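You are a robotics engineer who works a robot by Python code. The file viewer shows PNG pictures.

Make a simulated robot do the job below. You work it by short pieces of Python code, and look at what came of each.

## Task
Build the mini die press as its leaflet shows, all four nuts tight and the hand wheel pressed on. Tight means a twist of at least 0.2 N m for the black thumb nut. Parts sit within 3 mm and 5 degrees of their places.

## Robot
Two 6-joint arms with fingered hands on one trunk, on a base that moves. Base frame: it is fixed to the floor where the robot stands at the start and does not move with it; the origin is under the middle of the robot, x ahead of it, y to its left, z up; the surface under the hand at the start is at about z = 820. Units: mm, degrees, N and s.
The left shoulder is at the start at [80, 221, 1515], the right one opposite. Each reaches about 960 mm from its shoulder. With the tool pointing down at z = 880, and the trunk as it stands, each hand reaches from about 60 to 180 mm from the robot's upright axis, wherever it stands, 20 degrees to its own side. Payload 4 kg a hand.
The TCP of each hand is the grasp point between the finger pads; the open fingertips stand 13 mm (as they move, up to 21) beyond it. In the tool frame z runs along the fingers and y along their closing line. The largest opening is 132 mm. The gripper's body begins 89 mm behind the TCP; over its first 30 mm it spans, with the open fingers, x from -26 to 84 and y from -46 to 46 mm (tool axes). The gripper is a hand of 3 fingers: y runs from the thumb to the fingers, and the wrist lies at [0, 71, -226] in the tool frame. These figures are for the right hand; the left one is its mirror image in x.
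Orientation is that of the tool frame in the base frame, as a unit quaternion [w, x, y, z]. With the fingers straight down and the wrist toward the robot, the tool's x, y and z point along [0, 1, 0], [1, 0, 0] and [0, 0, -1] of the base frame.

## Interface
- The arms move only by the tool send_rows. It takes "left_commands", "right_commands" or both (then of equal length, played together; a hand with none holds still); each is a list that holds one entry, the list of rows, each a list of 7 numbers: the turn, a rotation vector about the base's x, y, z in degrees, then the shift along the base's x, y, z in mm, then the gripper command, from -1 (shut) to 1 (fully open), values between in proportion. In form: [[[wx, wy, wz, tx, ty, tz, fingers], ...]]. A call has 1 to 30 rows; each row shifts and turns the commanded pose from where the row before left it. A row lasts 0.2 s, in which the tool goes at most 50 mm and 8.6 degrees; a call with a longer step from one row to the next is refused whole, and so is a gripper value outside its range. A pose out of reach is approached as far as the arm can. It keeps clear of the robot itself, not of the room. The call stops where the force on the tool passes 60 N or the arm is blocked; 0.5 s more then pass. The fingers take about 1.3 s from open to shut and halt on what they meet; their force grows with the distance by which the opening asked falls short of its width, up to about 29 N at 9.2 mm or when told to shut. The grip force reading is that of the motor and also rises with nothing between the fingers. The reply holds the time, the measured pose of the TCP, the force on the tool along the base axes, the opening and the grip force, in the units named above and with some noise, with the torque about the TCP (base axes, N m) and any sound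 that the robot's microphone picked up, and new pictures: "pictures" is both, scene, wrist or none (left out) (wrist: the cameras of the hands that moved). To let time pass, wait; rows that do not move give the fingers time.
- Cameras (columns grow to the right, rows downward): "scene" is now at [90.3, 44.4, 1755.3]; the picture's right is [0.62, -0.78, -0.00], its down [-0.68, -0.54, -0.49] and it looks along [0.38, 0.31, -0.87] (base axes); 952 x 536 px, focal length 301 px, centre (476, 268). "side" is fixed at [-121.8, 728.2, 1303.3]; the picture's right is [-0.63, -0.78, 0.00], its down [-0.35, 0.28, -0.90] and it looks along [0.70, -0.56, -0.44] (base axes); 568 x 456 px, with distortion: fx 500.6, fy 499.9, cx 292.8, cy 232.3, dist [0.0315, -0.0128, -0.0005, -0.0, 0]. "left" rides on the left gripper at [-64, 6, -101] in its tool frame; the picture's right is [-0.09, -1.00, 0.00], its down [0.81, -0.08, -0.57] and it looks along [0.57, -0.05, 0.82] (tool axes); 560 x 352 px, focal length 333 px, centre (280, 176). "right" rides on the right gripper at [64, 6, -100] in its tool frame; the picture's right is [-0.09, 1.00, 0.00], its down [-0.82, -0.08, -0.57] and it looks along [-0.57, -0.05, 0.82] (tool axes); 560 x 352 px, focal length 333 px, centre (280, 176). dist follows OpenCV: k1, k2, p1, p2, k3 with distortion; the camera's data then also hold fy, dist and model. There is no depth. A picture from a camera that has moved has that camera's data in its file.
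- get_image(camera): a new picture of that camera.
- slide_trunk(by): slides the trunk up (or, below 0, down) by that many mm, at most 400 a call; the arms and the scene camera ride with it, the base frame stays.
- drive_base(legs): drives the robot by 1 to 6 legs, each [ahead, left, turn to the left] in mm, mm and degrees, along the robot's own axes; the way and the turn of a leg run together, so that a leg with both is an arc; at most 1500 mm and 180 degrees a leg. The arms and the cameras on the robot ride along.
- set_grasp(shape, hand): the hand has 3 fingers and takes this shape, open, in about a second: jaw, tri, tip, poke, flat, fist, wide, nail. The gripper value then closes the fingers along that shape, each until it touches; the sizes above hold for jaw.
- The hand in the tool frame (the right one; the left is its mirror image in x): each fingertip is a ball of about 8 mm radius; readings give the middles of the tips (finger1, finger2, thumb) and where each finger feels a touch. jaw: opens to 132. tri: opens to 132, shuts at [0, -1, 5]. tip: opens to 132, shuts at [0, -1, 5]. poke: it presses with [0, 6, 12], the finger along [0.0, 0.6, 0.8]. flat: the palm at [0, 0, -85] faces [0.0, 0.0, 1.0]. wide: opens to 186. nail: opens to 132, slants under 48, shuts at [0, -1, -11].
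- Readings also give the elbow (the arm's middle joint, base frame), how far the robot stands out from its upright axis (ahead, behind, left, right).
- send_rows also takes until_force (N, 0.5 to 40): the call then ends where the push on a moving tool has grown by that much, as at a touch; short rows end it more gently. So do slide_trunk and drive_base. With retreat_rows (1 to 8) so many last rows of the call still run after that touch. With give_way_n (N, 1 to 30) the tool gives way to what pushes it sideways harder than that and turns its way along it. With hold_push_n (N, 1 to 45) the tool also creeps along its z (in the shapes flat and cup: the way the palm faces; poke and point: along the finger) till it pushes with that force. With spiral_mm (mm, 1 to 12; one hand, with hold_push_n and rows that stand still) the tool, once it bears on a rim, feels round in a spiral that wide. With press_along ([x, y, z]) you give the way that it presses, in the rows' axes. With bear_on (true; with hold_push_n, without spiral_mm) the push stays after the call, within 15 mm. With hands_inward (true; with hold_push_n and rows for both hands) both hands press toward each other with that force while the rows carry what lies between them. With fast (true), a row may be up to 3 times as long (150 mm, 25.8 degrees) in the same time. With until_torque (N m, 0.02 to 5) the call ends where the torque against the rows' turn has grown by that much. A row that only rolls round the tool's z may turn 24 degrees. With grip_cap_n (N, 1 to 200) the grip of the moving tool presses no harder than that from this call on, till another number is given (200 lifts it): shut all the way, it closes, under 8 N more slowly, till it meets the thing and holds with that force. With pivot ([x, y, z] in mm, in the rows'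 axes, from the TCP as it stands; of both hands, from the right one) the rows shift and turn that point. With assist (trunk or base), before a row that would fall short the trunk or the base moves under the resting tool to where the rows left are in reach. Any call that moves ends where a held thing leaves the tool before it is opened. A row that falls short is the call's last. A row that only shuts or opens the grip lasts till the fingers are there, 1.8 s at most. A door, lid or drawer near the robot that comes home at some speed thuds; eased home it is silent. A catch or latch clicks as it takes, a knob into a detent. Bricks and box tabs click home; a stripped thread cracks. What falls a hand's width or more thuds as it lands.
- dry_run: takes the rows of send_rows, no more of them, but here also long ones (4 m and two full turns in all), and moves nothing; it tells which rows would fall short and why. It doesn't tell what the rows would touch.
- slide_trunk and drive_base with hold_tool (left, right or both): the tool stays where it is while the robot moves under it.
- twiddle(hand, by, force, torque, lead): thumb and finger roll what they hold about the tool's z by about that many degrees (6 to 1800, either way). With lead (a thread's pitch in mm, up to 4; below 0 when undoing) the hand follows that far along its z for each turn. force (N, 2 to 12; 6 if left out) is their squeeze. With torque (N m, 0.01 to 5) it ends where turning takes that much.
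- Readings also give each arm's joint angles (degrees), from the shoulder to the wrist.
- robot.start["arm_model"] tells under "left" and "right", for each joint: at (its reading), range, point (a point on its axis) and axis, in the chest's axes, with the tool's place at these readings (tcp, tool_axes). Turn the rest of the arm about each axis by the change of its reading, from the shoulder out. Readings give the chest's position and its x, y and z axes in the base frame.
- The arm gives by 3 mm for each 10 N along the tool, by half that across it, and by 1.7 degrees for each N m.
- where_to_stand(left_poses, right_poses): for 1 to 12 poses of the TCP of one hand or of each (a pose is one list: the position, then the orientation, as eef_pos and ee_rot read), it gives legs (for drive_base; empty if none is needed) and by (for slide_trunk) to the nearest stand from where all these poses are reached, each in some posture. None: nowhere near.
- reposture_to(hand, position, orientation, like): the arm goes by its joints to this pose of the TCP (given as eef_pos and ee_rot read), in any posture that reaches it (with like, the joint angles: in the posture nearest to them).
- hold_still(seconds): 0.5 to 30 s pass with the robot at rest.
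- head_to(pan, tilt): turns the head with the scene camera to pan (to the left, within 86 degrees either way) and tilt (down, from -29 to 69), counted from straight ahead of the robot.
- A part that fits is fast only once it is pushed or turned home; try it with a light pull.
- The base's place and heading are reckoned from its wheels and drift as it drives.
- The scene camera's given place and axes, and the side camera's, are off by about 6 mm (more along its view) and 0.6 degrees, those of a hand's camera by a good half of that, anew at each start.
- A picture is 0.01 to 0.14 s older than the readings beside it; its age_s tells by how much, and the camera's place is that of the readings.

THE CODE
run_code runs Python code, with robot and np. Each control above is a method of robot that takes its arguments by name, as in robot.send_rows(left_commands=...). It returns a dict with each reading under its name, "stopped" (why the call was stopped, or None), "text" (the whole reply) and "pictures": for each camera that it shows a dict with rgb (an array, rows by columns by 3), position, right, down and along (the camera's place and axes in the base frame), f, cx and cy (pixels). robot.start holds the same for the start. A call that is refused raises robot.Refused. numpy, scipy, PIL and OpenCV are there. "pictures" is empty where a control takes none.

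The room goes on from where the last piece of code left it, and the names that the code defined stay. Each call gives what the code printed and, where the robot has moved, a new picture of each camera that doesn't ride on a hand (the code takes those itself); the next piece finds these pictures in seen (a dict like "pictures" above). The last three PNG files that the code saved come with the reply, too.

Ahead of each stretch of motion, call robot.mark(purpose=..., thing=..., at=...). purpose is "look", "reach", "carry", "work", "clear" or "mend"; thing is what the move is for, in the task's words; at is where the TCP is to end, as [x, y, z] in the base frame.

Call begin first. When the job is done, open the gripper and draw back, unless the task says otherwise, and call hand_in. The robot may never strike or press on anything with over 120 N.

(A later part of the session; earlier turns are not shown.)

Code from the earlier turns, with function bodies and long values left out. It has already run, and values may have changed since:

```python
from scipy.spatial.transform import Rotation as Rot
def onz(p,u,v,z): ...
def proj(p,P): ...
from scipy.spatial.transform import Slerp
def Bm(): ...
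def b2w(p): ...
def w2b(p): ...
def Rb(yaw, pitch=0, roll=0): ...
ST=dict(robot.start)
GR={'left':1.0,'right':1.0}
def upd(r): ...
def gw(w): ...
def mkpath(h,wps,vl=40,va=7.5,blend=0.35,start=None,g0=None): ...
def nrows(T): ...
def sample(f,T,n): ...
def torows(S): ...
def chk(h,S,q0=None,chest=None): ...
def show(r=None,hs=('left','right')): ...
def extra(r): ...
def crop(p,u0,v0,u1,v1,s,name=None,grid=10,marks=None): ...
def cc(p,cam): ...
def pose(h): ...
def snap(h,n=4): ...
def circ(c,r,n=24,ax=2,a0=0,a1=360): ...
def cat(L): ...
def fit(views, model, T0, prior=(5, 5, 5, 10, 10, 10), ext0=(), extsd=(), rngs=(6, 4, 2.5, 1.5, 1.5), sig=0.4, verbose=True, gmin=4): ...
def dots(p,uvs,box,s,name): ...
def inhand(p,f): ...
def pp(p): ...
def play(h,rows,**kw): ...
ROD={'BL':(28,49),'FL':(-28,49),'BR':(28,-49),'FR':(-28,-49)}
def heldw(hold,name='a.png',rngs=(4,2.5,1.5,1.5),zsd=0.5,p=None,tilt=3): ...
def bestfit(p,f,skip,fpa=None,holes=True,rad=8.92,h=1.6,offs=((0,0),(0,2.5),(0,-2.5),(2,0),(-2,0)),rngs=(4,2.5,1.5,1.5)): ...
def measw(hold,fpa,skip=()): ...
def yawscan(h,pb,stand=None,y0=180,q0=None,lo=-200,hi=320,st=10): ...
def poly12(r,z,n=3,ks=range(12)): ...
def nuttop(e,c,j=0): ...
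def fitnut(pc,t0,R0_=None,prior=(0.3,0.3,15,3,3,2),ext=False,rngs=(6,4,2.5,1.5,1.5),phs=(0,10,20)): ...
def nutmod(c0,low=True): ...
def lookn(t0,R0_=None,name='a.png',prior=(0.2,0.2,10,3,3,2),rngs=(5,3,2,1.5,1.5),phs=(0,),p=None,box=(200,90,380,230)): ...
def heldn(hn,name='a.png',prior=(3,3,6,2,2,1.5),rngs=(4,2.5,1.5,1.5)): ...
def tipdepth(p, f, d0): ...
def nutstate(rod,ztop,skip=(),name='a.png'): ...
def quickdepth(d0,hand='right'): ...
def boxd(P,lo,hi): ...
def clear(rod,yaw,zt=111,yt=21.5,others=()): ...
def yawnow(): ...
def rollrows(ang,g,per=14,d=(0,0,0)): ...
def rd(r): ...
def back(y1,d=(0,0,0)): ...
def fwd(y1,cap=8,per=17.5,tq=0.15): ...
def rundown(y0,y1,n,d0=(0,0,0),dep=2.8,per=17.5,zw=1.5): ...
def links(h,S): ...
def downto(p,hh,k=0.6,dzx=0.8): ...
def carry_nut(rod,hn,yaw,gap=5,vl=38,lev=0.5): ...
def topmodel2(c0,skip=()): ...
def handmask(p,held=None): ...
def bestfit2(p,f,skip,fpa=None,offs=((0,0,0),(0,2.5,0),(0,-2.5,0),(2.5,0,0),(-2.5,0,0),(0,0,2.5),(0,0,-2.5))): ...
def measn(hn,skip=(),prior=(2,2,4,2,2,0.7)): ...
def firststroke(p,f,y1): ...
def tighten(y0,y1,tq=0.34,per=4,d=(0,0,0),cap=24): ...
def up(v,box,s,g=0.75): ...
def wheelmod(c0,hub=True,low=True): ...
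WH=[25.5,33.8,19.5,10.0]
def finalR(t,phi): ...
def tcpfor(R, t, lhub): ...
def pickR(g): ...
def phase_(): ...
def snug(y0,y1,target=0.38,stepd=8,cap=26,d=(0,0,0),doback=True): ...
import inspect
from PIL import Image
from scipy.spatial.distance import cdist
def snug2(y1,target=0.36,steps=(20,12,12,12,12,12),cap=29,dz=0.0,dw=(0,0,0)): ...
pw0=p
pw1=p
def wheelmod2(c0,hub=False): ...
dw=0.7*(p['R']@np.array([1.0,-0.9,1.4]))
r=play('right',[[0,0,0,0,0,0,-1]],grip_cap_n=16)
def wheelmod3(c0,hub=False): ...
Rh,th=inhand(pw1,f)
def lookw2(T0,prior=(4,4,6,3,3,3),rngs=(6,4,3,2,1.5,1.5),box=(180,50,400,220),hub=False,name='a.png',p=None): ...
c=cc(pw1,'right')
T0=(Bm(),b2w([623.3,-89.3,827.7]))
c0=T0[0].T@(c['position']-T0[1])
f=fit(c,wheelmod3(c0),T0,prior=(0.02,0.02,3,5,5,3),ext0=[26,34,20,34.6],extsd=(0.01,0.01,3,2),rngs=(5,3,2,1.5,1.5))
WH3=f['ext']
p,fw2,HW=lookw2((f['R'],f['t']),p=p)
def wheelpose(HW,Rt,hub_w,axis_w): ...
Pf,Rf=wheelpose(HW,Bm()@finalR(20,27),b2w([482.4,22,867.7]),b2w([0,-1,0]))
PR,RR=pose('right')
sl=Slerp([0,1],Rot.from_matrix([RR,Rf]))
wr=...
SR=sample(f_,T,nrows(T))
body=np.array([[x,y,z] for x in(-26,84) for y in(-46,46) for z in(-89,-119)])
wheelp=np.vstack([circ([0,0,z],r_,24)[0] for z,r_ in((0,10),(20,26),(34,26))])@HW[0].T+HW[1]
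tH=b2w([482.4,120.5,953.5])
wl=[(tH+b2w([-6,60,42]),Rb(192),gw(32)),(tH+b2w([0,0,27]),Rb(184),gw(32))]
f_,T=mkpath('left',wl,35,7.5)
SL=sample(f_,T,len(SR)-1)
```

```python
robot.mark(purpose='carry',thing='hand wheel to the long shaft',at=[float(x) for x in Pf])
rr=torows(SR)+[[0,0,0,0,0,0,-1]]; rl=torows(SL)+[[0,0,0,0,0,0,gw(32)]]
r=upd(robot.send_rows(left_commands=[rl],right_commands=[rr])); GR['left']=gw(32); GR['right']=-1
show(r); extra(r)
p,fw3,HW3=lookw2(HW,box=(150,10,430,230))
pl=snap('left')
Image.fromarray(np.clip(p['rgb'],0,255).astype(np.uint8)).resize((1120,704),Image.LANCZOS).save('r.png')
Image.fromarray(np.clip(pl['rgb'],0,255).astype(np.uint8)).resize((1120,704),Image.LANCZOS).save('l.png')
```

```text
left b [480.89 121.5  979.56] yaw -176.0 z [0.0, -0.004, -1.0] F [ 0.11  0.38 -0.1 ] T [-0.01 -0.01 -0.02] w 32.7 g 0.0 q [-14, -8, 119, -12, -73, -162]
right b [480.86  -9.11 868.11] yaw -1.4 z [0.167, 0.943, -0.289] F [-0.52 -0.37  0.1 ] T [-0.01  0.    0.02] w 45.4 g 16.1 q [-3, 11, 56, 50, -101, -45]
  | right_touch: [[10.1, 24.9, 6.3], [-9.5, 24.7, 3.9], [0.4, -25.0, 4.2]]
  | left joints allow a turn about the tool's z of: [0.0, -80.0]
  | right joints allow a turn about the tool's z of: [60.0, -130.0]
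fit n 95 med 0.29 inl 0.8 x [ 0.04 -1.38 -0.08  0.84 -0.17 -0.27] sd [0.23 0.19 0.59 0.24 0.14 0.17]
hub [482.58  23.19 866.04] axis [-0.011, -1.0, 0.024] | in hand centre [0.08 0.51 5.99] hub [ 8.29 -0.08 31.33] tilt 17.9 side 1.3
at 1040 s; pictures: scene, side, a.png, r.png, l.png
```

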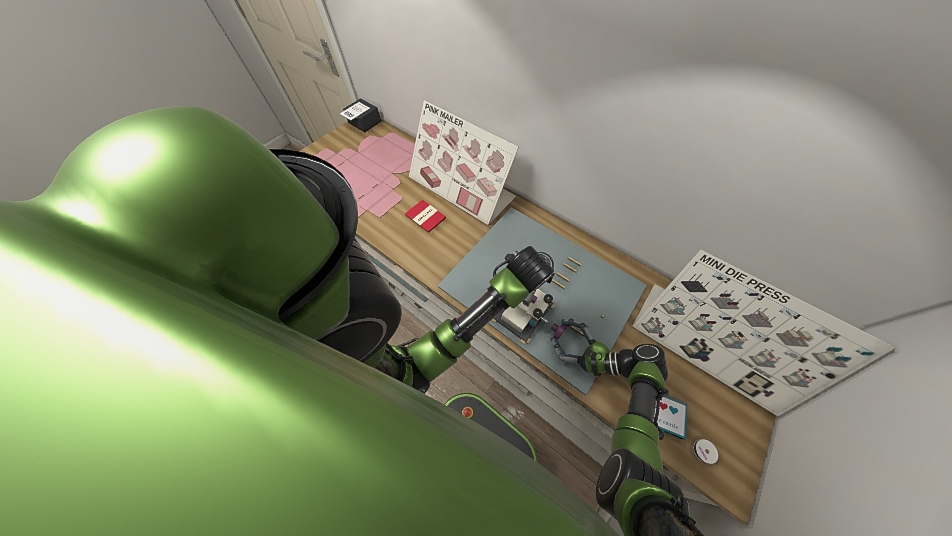

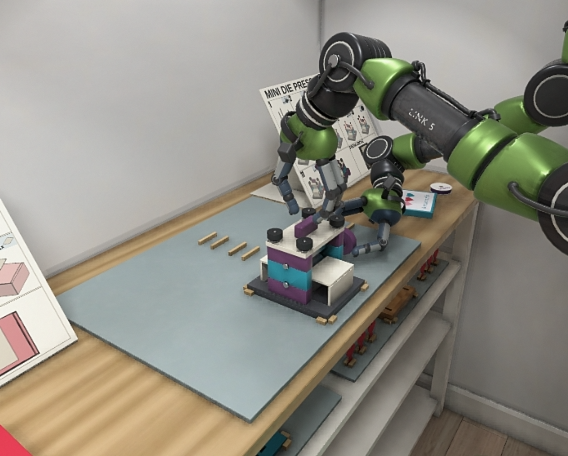

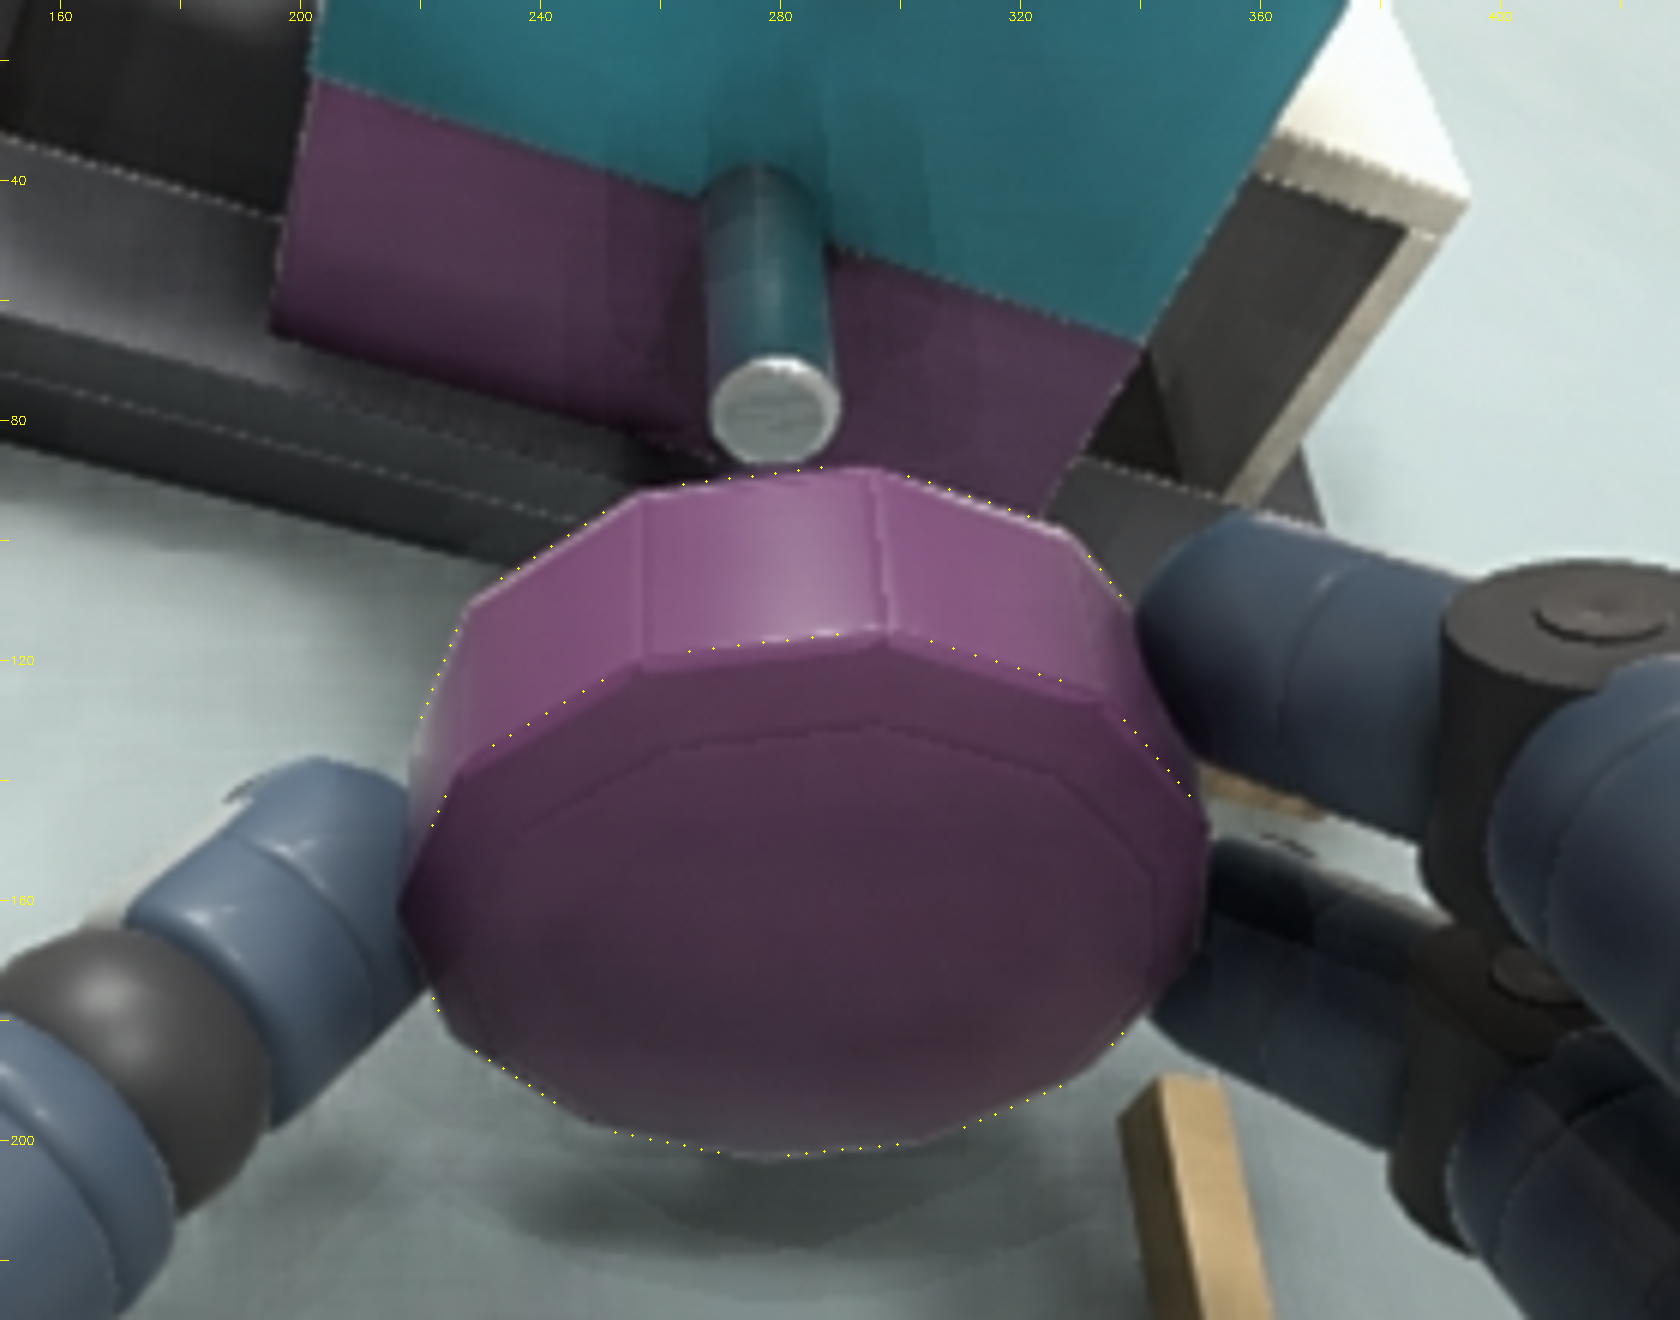

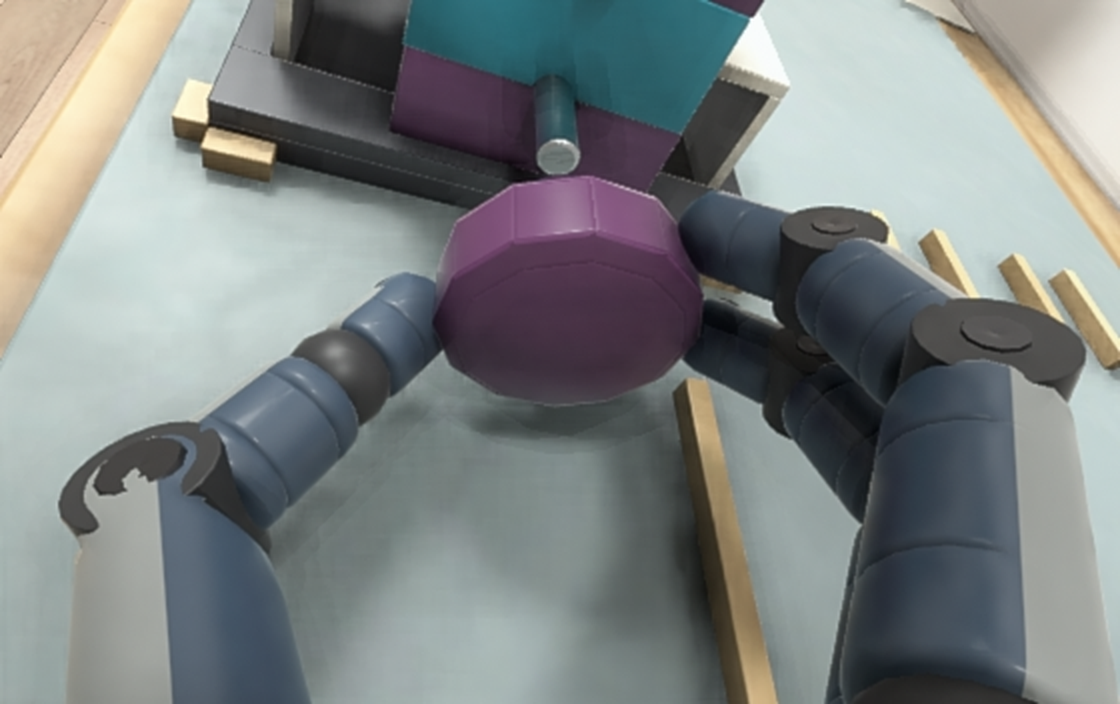

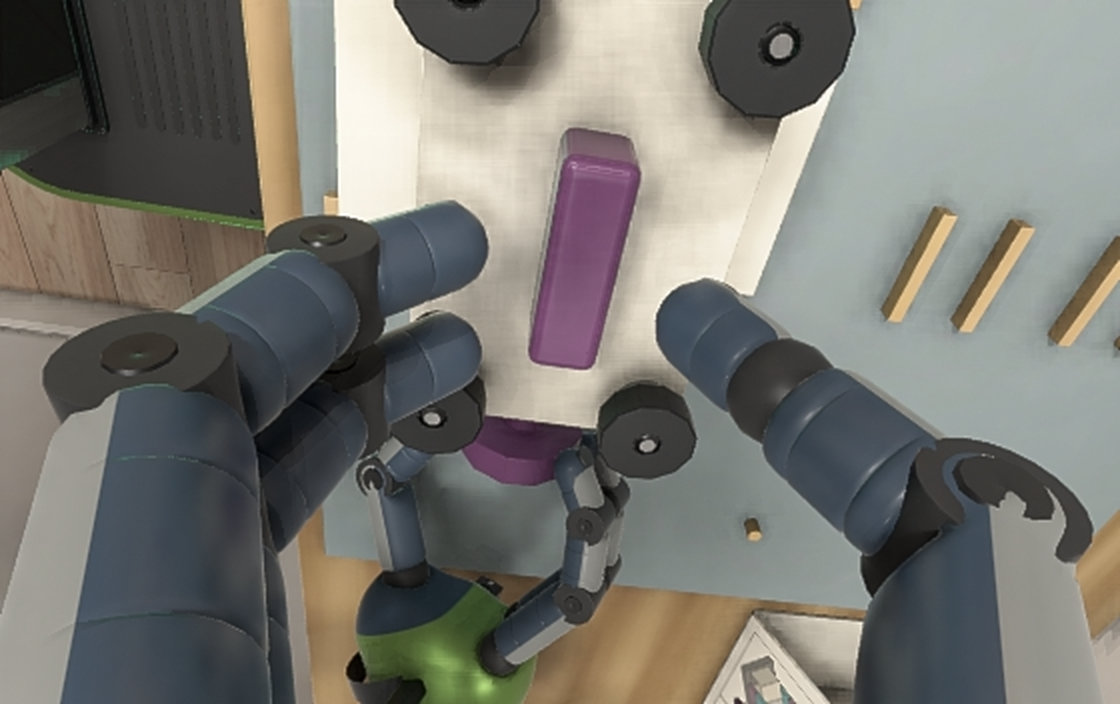

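```python
pr3=p; pl3=pl
cl=cc(pl,'left')
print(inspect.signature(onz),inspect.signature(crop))
for nm,uv in (('BL',(390.3,22.2)),('BR',(323.6,222.4)),('FR',(216.4,209.3))):
    W=onz(cl,*uv,952.0) if len(inspect.signature(onz).parameters)==4 else onz(cl,uv,952.0)
    print(nm,w2b(W),w2b(W)-np.r_[ROD[nm],0])
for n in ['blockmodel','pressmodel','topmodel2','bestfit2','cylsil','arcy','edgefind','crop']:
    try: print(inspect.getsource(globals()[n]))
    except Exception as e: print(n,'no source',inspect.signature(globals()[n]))
im=Image.fromarray(np.clip(pl['rgb'],0,255).astype(np.uint8)).crop((200,190,400,300)).resize((1600,880),Image.LANCZOS); im.save('l.png')
```

```text
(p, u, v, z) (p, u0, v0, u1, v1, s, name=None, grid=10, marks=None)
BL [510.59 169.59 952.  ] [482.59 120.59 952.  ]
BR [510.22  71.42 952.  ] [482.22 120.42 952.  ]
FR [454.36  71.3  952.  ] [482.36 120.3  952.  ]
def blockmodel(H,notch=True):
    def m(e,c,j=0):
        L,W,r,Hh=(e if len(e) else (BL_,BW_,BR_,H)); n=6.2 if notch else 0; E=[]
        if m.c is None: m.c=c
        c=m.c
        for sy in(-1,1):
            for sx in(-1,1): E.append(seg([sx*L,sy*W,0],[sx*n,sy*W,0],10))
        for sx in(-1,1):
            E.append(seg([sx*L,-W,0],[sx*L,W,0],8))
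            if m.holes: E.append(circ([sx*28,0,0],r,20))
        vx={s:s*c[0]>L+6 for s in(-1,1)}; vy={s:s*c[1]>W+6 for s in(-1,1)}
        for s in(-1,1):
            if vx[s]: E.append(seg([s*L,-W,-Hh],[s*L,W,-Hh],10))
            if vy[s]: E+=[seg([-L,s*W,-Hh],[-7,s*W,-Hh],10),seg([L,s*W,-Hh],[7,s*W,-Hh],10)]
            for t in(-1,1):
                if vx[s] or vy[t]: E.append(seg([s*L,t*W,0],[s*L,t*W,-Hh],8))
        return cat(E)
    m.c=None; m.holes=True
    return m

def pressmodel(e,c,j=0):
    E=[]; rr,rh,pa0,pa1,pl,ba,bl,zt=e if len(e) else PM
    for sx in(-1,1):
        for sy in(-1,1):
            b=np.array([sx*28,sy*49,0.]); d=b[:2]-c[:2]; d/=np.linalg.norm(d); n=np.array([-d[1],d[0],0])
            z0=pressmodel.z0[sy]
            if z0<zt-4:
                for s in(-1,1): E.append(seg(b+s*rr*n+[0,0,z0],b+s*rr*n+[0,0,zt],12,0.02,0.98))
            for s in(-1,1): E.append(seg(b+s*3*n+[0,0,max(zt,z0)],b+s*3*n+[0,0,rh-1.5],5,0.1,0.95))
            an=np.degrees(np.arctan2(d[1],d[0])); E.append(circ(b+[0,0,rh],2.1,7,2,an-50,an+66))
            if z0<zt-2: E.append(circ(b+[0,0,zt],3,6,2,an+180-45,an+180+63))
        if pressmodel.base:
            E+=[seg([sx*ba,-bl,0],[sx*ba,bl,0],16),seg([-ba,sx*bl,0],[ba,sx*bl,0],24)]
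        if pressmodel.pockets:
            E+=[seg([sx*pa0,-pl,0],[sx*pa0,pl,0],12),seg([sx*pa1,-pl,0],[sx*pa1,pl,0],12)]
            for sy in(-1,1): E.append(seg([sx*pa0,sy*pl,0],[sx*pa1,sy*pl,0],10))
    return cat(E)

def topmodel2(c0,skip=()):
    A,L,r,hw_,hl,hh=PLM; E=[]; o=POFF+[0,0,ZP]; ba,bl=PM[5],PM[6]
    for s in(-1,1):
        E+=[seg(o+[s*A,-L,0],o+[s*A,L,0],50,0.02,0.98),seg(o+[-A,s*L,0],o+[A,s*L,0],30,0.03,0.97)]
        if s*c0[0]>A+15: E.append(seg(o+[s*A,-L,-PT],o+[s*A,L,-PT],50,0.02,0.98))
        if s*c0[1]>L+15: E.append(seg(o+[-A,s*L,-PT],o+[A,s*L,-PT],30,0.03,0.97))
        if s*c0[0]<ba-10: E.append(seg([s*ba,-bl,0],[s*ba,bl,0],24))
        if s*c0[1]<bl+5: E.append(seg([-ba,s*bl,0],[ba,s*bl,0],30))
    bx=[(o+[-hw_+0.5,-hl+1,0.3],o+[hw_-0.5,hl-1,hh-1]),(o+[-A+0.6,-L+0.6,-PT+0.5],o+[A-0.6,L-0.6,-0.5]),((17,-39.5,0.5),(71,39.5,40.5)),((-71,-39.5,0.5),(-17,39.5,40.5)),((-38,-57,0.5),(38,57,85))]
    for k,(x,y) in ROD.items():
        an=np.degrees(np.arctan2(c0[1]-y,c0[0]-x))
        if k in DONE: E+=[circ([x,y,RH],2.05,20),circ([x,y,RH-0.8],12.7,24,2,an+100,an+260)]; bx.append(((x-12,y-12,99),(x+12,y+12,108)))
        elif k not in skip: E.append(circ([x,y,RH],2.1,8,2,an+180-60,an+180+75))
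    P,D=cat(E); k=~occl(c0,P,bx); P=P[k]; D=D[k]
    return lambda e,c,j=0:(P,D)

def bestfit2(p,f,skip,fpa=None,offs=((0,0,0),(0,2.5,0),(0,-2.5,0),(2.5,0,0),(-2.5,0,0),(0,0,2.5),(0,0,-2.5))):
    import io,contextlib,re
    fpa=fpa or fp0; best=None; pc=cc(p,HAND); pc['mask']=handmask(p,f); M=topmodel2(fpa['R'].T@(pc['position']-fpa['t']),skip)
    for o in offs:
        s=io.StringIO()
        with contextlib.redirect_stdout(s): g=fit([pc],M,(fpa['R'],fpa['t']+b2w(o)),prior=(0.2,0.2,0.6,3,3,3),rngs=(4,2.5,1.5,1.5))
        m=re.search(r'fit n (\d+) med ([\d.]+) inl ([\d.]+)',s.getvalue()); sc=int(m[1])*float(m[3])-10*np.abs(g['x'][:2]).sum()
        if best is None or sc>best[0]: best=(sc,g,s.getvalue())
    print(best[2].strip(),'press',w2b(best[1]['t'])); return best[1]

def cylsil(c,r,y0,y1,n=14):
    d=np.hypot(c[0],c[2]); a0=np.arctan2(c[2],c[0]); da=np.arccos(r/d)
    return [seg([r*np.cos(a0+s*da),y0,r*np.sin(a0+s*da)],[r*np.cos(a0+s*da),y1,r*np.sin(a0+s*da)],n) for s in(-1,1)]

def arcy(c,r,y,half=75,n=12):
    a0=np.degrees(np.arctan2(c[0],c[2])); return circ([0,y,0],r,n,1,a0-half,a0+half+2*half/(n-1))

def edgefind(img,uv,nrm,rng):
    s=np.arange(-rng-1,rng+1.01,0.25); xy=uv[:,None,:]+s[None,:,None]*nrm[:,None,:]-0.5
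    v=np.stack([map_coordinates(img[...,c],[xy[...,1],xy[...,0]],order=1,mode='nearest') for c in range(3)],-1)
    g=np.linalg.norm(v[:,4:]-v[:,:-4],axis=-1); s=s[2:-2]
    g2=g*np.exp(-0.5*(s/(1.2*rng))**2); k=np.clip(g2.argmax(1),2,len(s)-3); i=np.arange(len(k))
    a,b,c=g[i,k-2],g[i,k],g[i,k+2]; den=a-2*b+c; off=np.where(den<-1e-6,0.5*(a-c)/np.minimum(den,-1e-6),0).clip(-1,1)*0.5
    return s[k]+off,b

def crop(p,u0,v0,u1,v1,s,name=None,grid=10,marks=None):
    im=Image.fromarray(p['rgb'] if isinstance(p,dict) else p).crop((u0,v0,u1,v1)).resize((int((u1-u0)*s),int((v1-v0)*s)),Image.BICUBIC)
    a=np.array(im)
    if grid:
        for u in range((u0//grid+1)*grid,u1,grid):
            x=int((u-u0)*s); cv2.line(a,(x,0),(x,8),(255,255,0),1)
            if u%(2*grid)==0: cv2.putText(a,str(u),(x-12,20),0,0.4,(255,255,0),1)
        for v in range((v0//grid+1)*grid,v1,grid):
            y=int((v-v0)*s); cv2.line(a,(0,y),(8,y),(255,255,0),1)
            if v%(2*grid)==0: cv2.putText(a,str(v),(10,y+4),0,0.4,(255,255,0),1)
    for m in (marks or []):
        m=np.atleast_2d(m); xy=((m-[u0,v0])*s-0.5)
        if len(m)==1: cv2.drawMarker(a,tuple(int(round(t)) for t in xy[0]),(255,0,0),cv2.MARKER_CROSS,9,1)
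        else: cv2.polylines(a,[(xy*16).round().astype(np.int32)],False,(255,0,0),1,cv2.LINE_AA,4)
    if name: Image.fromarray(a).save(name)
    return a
at 1040 s; pictures: l.png
```

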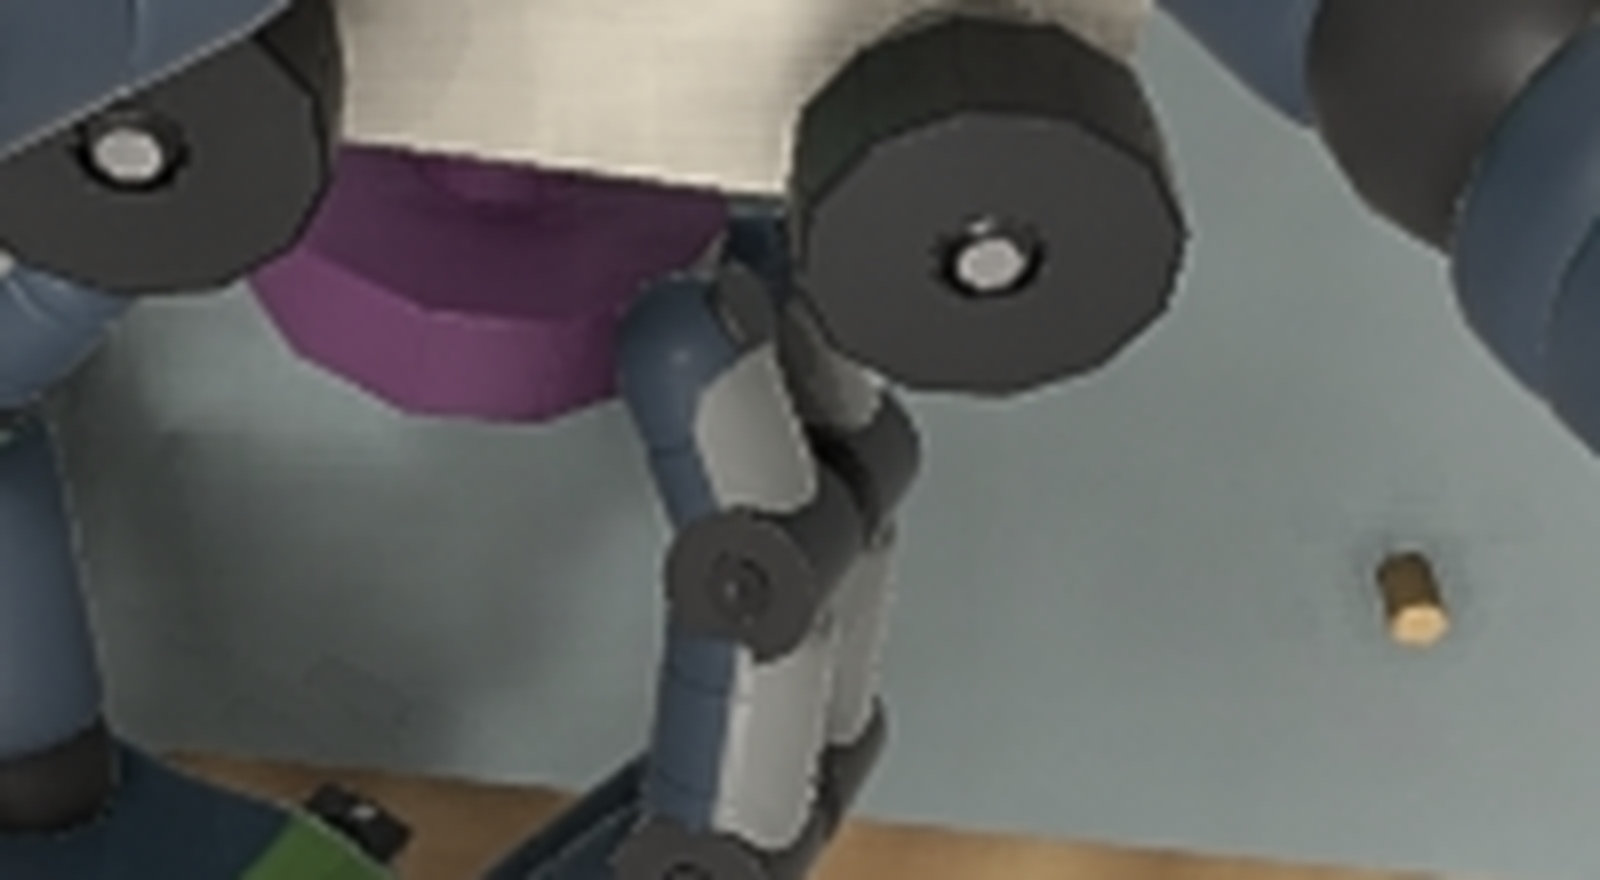

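```python
PL,RL=pose('left'); d=np.array([481.9,120.4,954.0])-w2b(PL); d[:2]*=0.7; print(d)
robot.mark(purpose='reach',thing='handle of the press, to steady it',at=[float(x) for x in PL+b2w(d)])
fr=[(0.6,0.25),(0.4,0.35),(0,0.22),(0,0.12),(0,0.06)]
rows=[[0,0,-3*a,*map(float,b2w([d[0]*a,d[1]*a,d[2]*b])),gw(27)] for a,b in fr]+[[0,0,0,0,0,0,gw(27)]]
r=play('left',rows); show(r,['left']); extra(r)
pl=snap('left'); cl=cc(pl,'left')
crop(pl,130,30,430,300,4,'l.png',marks=[proj(cl,np.array([pp([x,y,115.5-0.5]) for x,y in((-7.8,-24.5),(7.8,-24.5),(7.8,24.5),(-7.8,24.5),(-7.8,-24.5))]))]);
```

```text
[  0.71  -0.77 -25.56]
left b [483.59 119.88 954.09] yaw -178.9 z [-0.002, -0.003, -1.0] F [-0.01  1.04 -0.2 ] T [0.04 0.02 0.  ] w 26.7 g 0.1 q [-14, -8, 115, -10, -68, -164]
  | right_touch: [[9.9, 24.8, 4.6], [-9.0, 24.9, 4.0], [-0.3, -24.6, 3.6]]
  | left joints allow a turn about the tool's z of: [0.0, -80.0]
at 1041 s; pictures: scene, side, l.png
```

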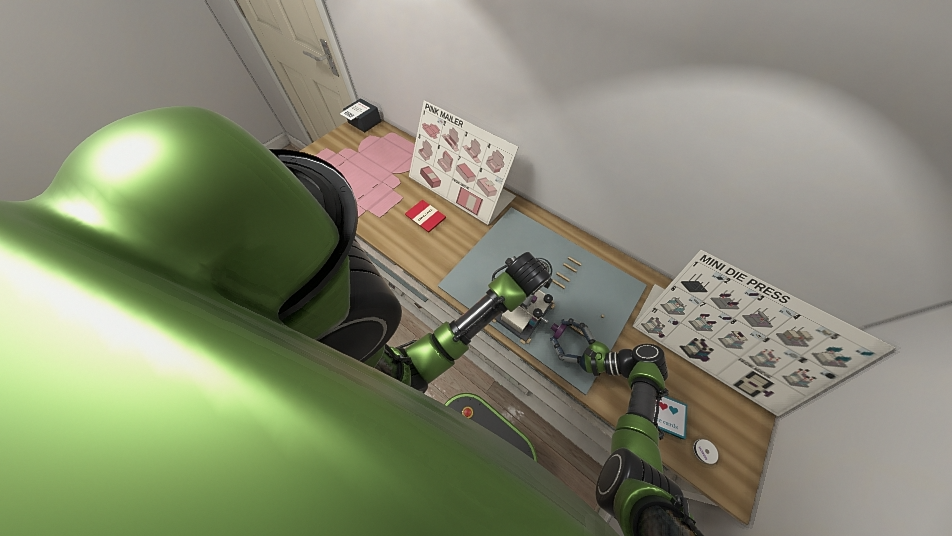

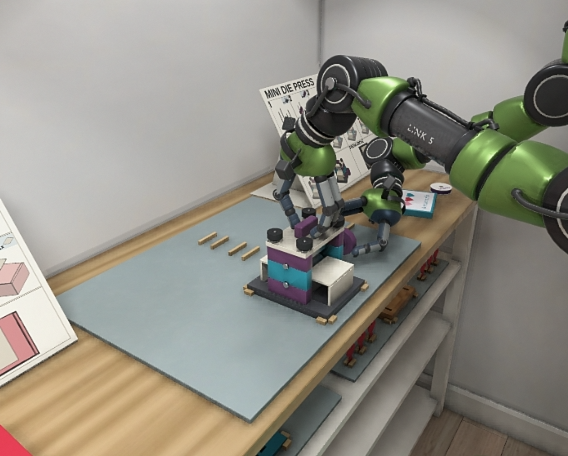

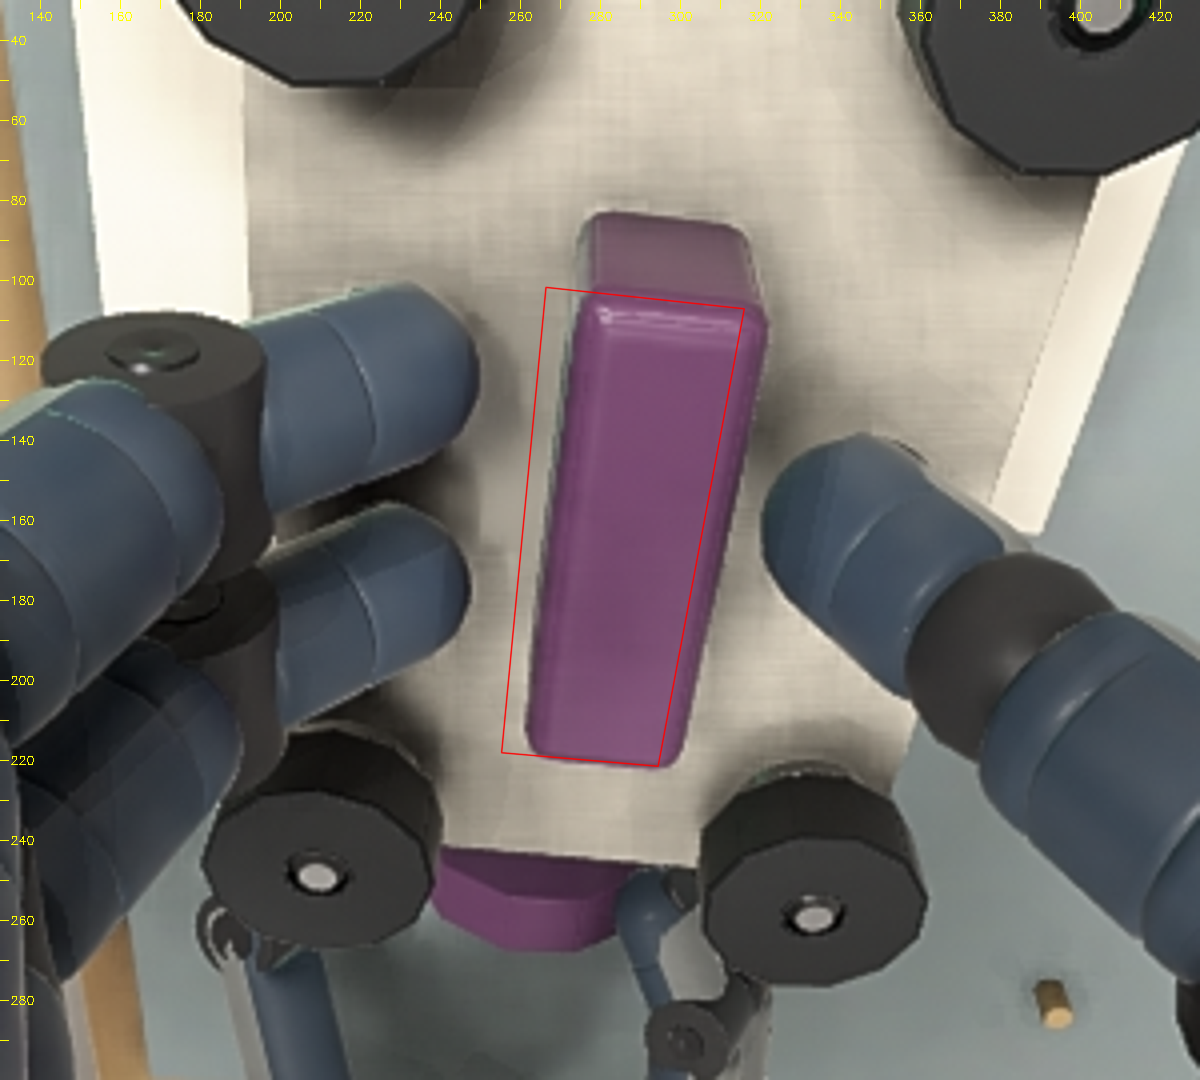

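```python
r=play('left',[[0,0,0,*map(float,b2w([1.2,0,0])),gw(21)],[0,0,0,0,0,0,-1]],grip_cap_n=7); show(r,['left'])
robot.mark(purpose='work',thing='hand wheel, press it onto the long shaft',at=[float(x) for x in Pf+b2w([0,33,0])])
r=upd(robot.send_rows(left_commands=[[[0,0,0,0,0,0,-1]]*2],right_commands=[[[0,0,0,0,0,0,-1]]*2],grip_cap_n=27)); show(r); extra(r)
p,fw4,HW4=lookw2(HW3,box=(150,10,430,230)); pr4=p
```

```text
STOPPED: stopped in row 2 (right hand): the held thing left the tool; the commanded pose is now the measured one
left b [484.15 120.04 969.97] yaw -179.0 z [0.008, -0.006, -1.0] F [-2.11  0.62 15.1 ] T [-0.01  0.01 -0.07] w 4.1 g 6.8 q [-14, -8, 116, -10, -70, -164]
STOPPED: stopped in row 2 (left hand): the held thing left the tool; the commanded pose is now the measured one
left b [473.5  120.66 967.93] yaw -179.1 z [-0.019, -0.002, -1.0] F [-16.6   -0.46   4.8 ] T [ 0.02 -0.03 -0.03] w 0.0 g 20.2 q [-14, -8, 117, -10, -72, -165]
right b [478.94 -10.05 870.05] yaw -1.5 z [0.169, 0.943, -0.285] F [ 0.04 -0.22  0.4 ] T [0.01 0.03 0.02] w 0.0 g 26.5 q [-3, 11, 56, 50, -100, -46]
  | left joints allow a turn about the tool's z of: [0.0, -80.0]
  | right joints allow a turn about the tool's z of: [60.0, -130.0]
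  | stopped in row 2 (left hand): the held thing left the tool; the commanded pose is now the measured one
fit n 20 med 0.23 inl 0.7 x [-13.36 -14.04 -12.41   2.83  -8.38   7.95] sd [0.53 0.63 1.56 0.46 0.32 0.28]
hub [473.84  15.15 862.15] axis [0.19, -0.94, 0.284] | in hand centre [ 1.11 -0.23 -1.14] hub [ 5.11 -8.72 23.81] tilt 9.1 side 18.6
at 1046 s; pictures: scene, side, a.png
```

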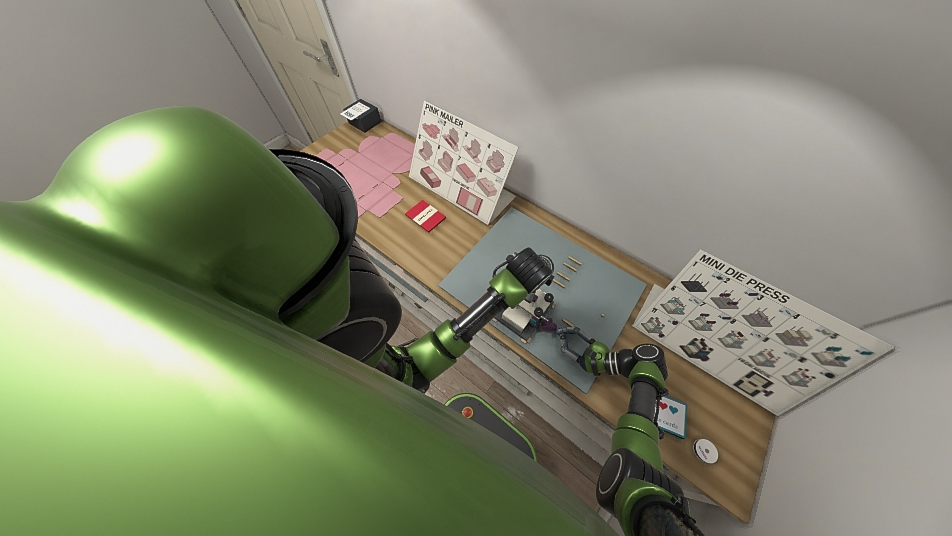

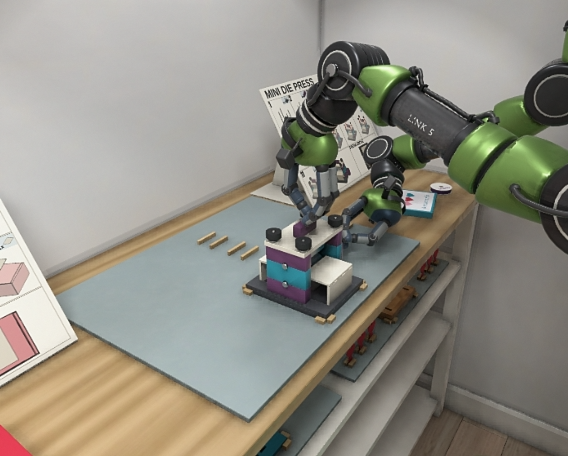

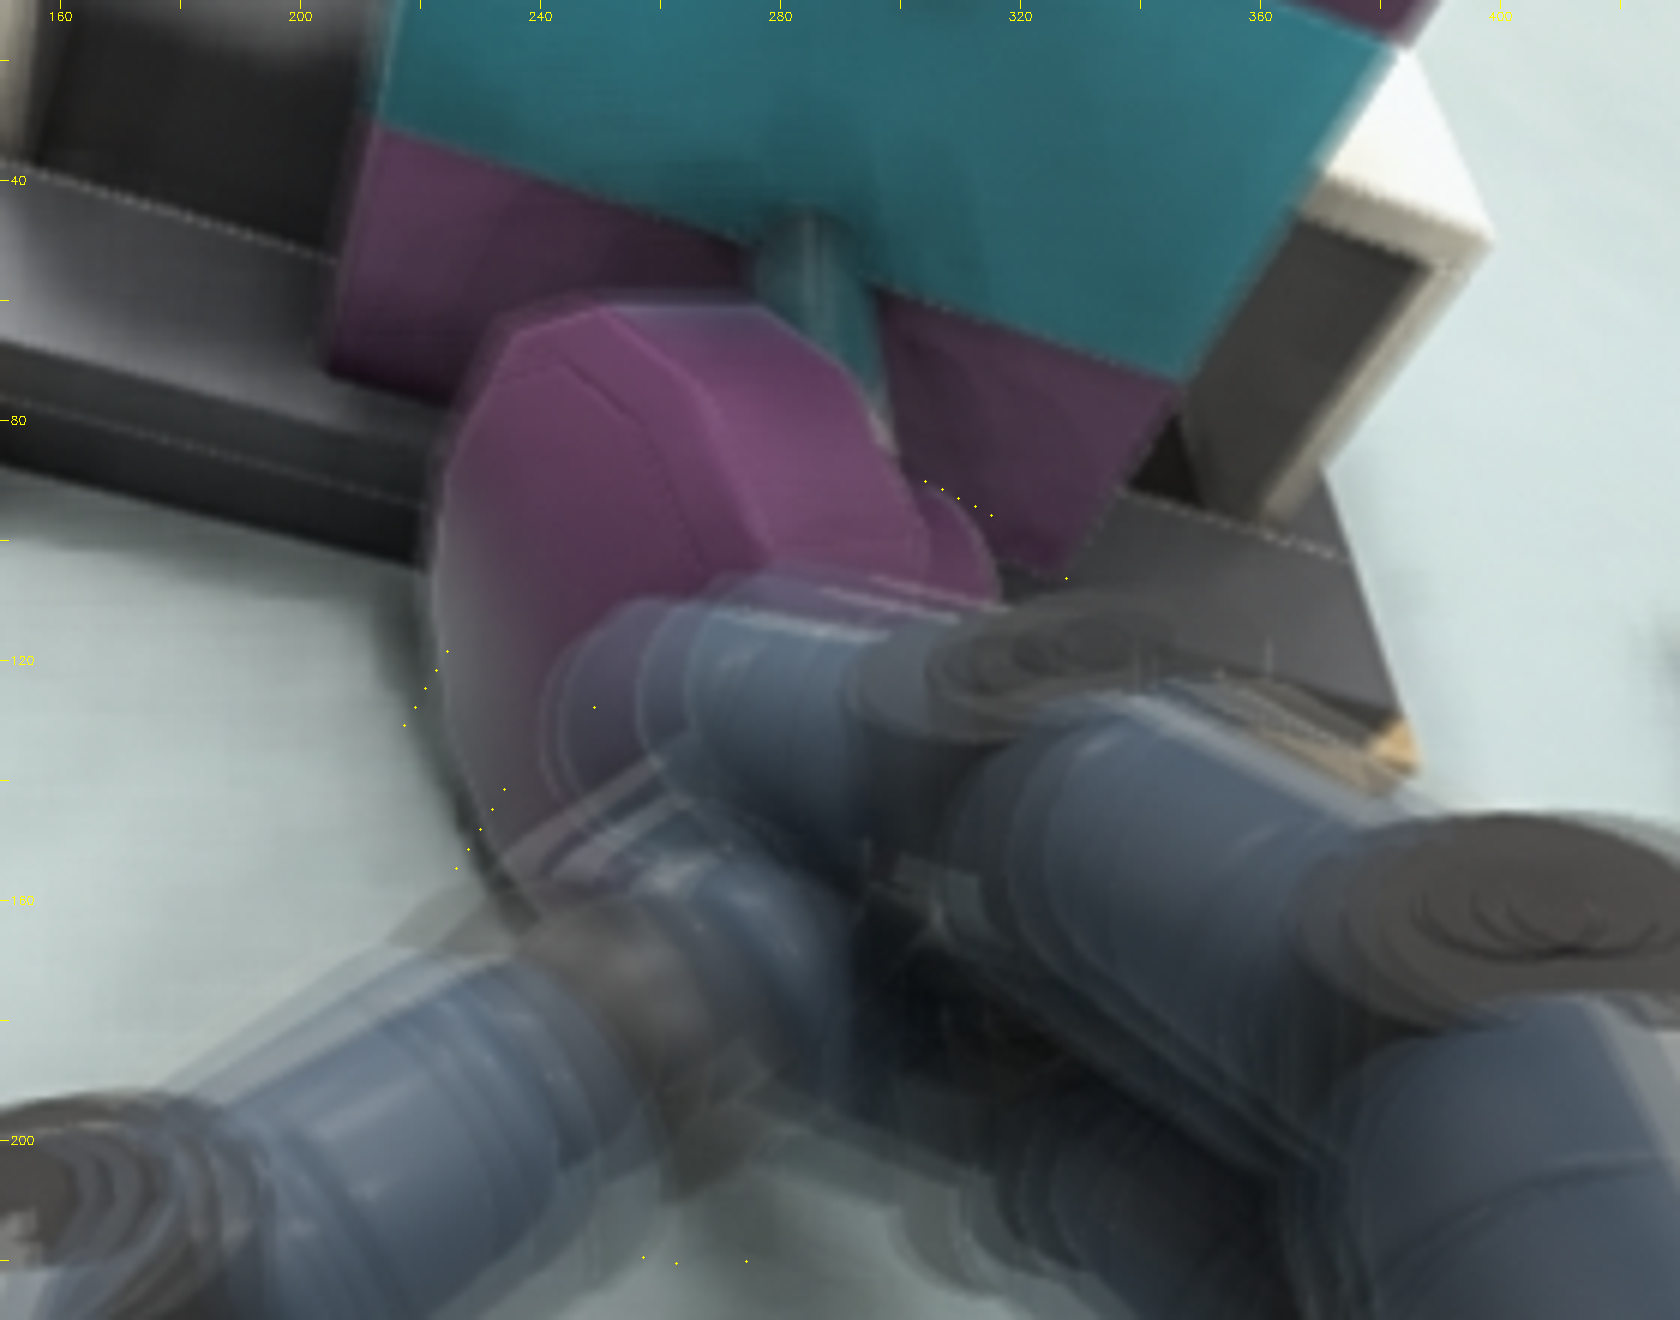

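```python
print(ST['text'])
g=robot.get_image(camera='right'); print(g['text'])
pr=snap('right',2); pl=snap('left',2); pd=snap('side',2)
def sv(p,n,s=2): Image.fromarray(np.clip(p['rgb'],0,255).astype(np.uint8)).resize((p['rgb'].shape[1]*s,p['rgb'].shape[0]*s),Image.LANCZOS).save(n)
sv(pr,'r.png'); sv(pl,'l.png'); crop(pd,220,170,420,340,6,'d.png');
```

```text
clock: 1044.7
left_eef_pos: [421.4, 248.2, 968.6]
left_ee_rot: [0.008, 0.805, -0.593, -0.004]
left_force: [-15.8, -5.1, 4.8]
left_mean force: [-8.38, -1.86, 27.59]
left_torque: [0.03, -0.02, -0.03]
left_gripper_width: 0.0
left_grasp_force: 20.2
left_shape: jaw
left_fingertips: [[-11.3, -2.8, 1.7], [12.1, -1.8, 1.7], [-0.2, 9.4, -4.6]]
left_joint angles: [-13.9, -8.0, 0.0, 117.3, -9.9, -71.6, -164.8]
left_elbow: [22.6, 219.1, 1117.6]
right_eef_pos: [463.4, 125.1, 868.5]
right_ee_rot: [-0.334, 0.374, 0.709, 0.496]
right_force: [0.1, -0.2, 0.4]
right_mean force: [0.06, -0.42, 0.11]
right_torque: [0.0, 0.03, 0.02]
right_gripper_width: 0.0
right_grasp_force: 26.5
right_shape: tip
right_fingertips: [[12.1, 0.3, 3.9], [-12.2, 0.3, 3.7], [-0.1, 0.6, 1.9]]
right_joint angles: [-3.0, 11.4, 0.0, 55.8, 50.3, -100.5, -45.5]
right_elbow: [261.2, -172.9, 1133.3]
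left joints allow a turn about the tool's z of: [0.0, -80.0]
right joints allow a turn about the tool's z of: [60.0, -130.0]
trunk travel left (down, up): [-746.0, 94.0]
robot x, y, heading: [19.7, -18.0, 15.8]
stands out: [551.0, 290.0, 307.0, 297.0]
chest position: [21.6, -16.6, 1493.4]
chest axes: [[0.962, 0.2732, 0.0007], [-0.2732, 0.962, 0.0002], [-0.0007, -0.0004, 1.0]]
head pan, tilt: [38.7, 60.6]
stopped in row 2 (left hand): the held thing left the tool; the commanded pose is now the measured one
taken
at 1051 s; pictures: r.png, l.png, d.png
```

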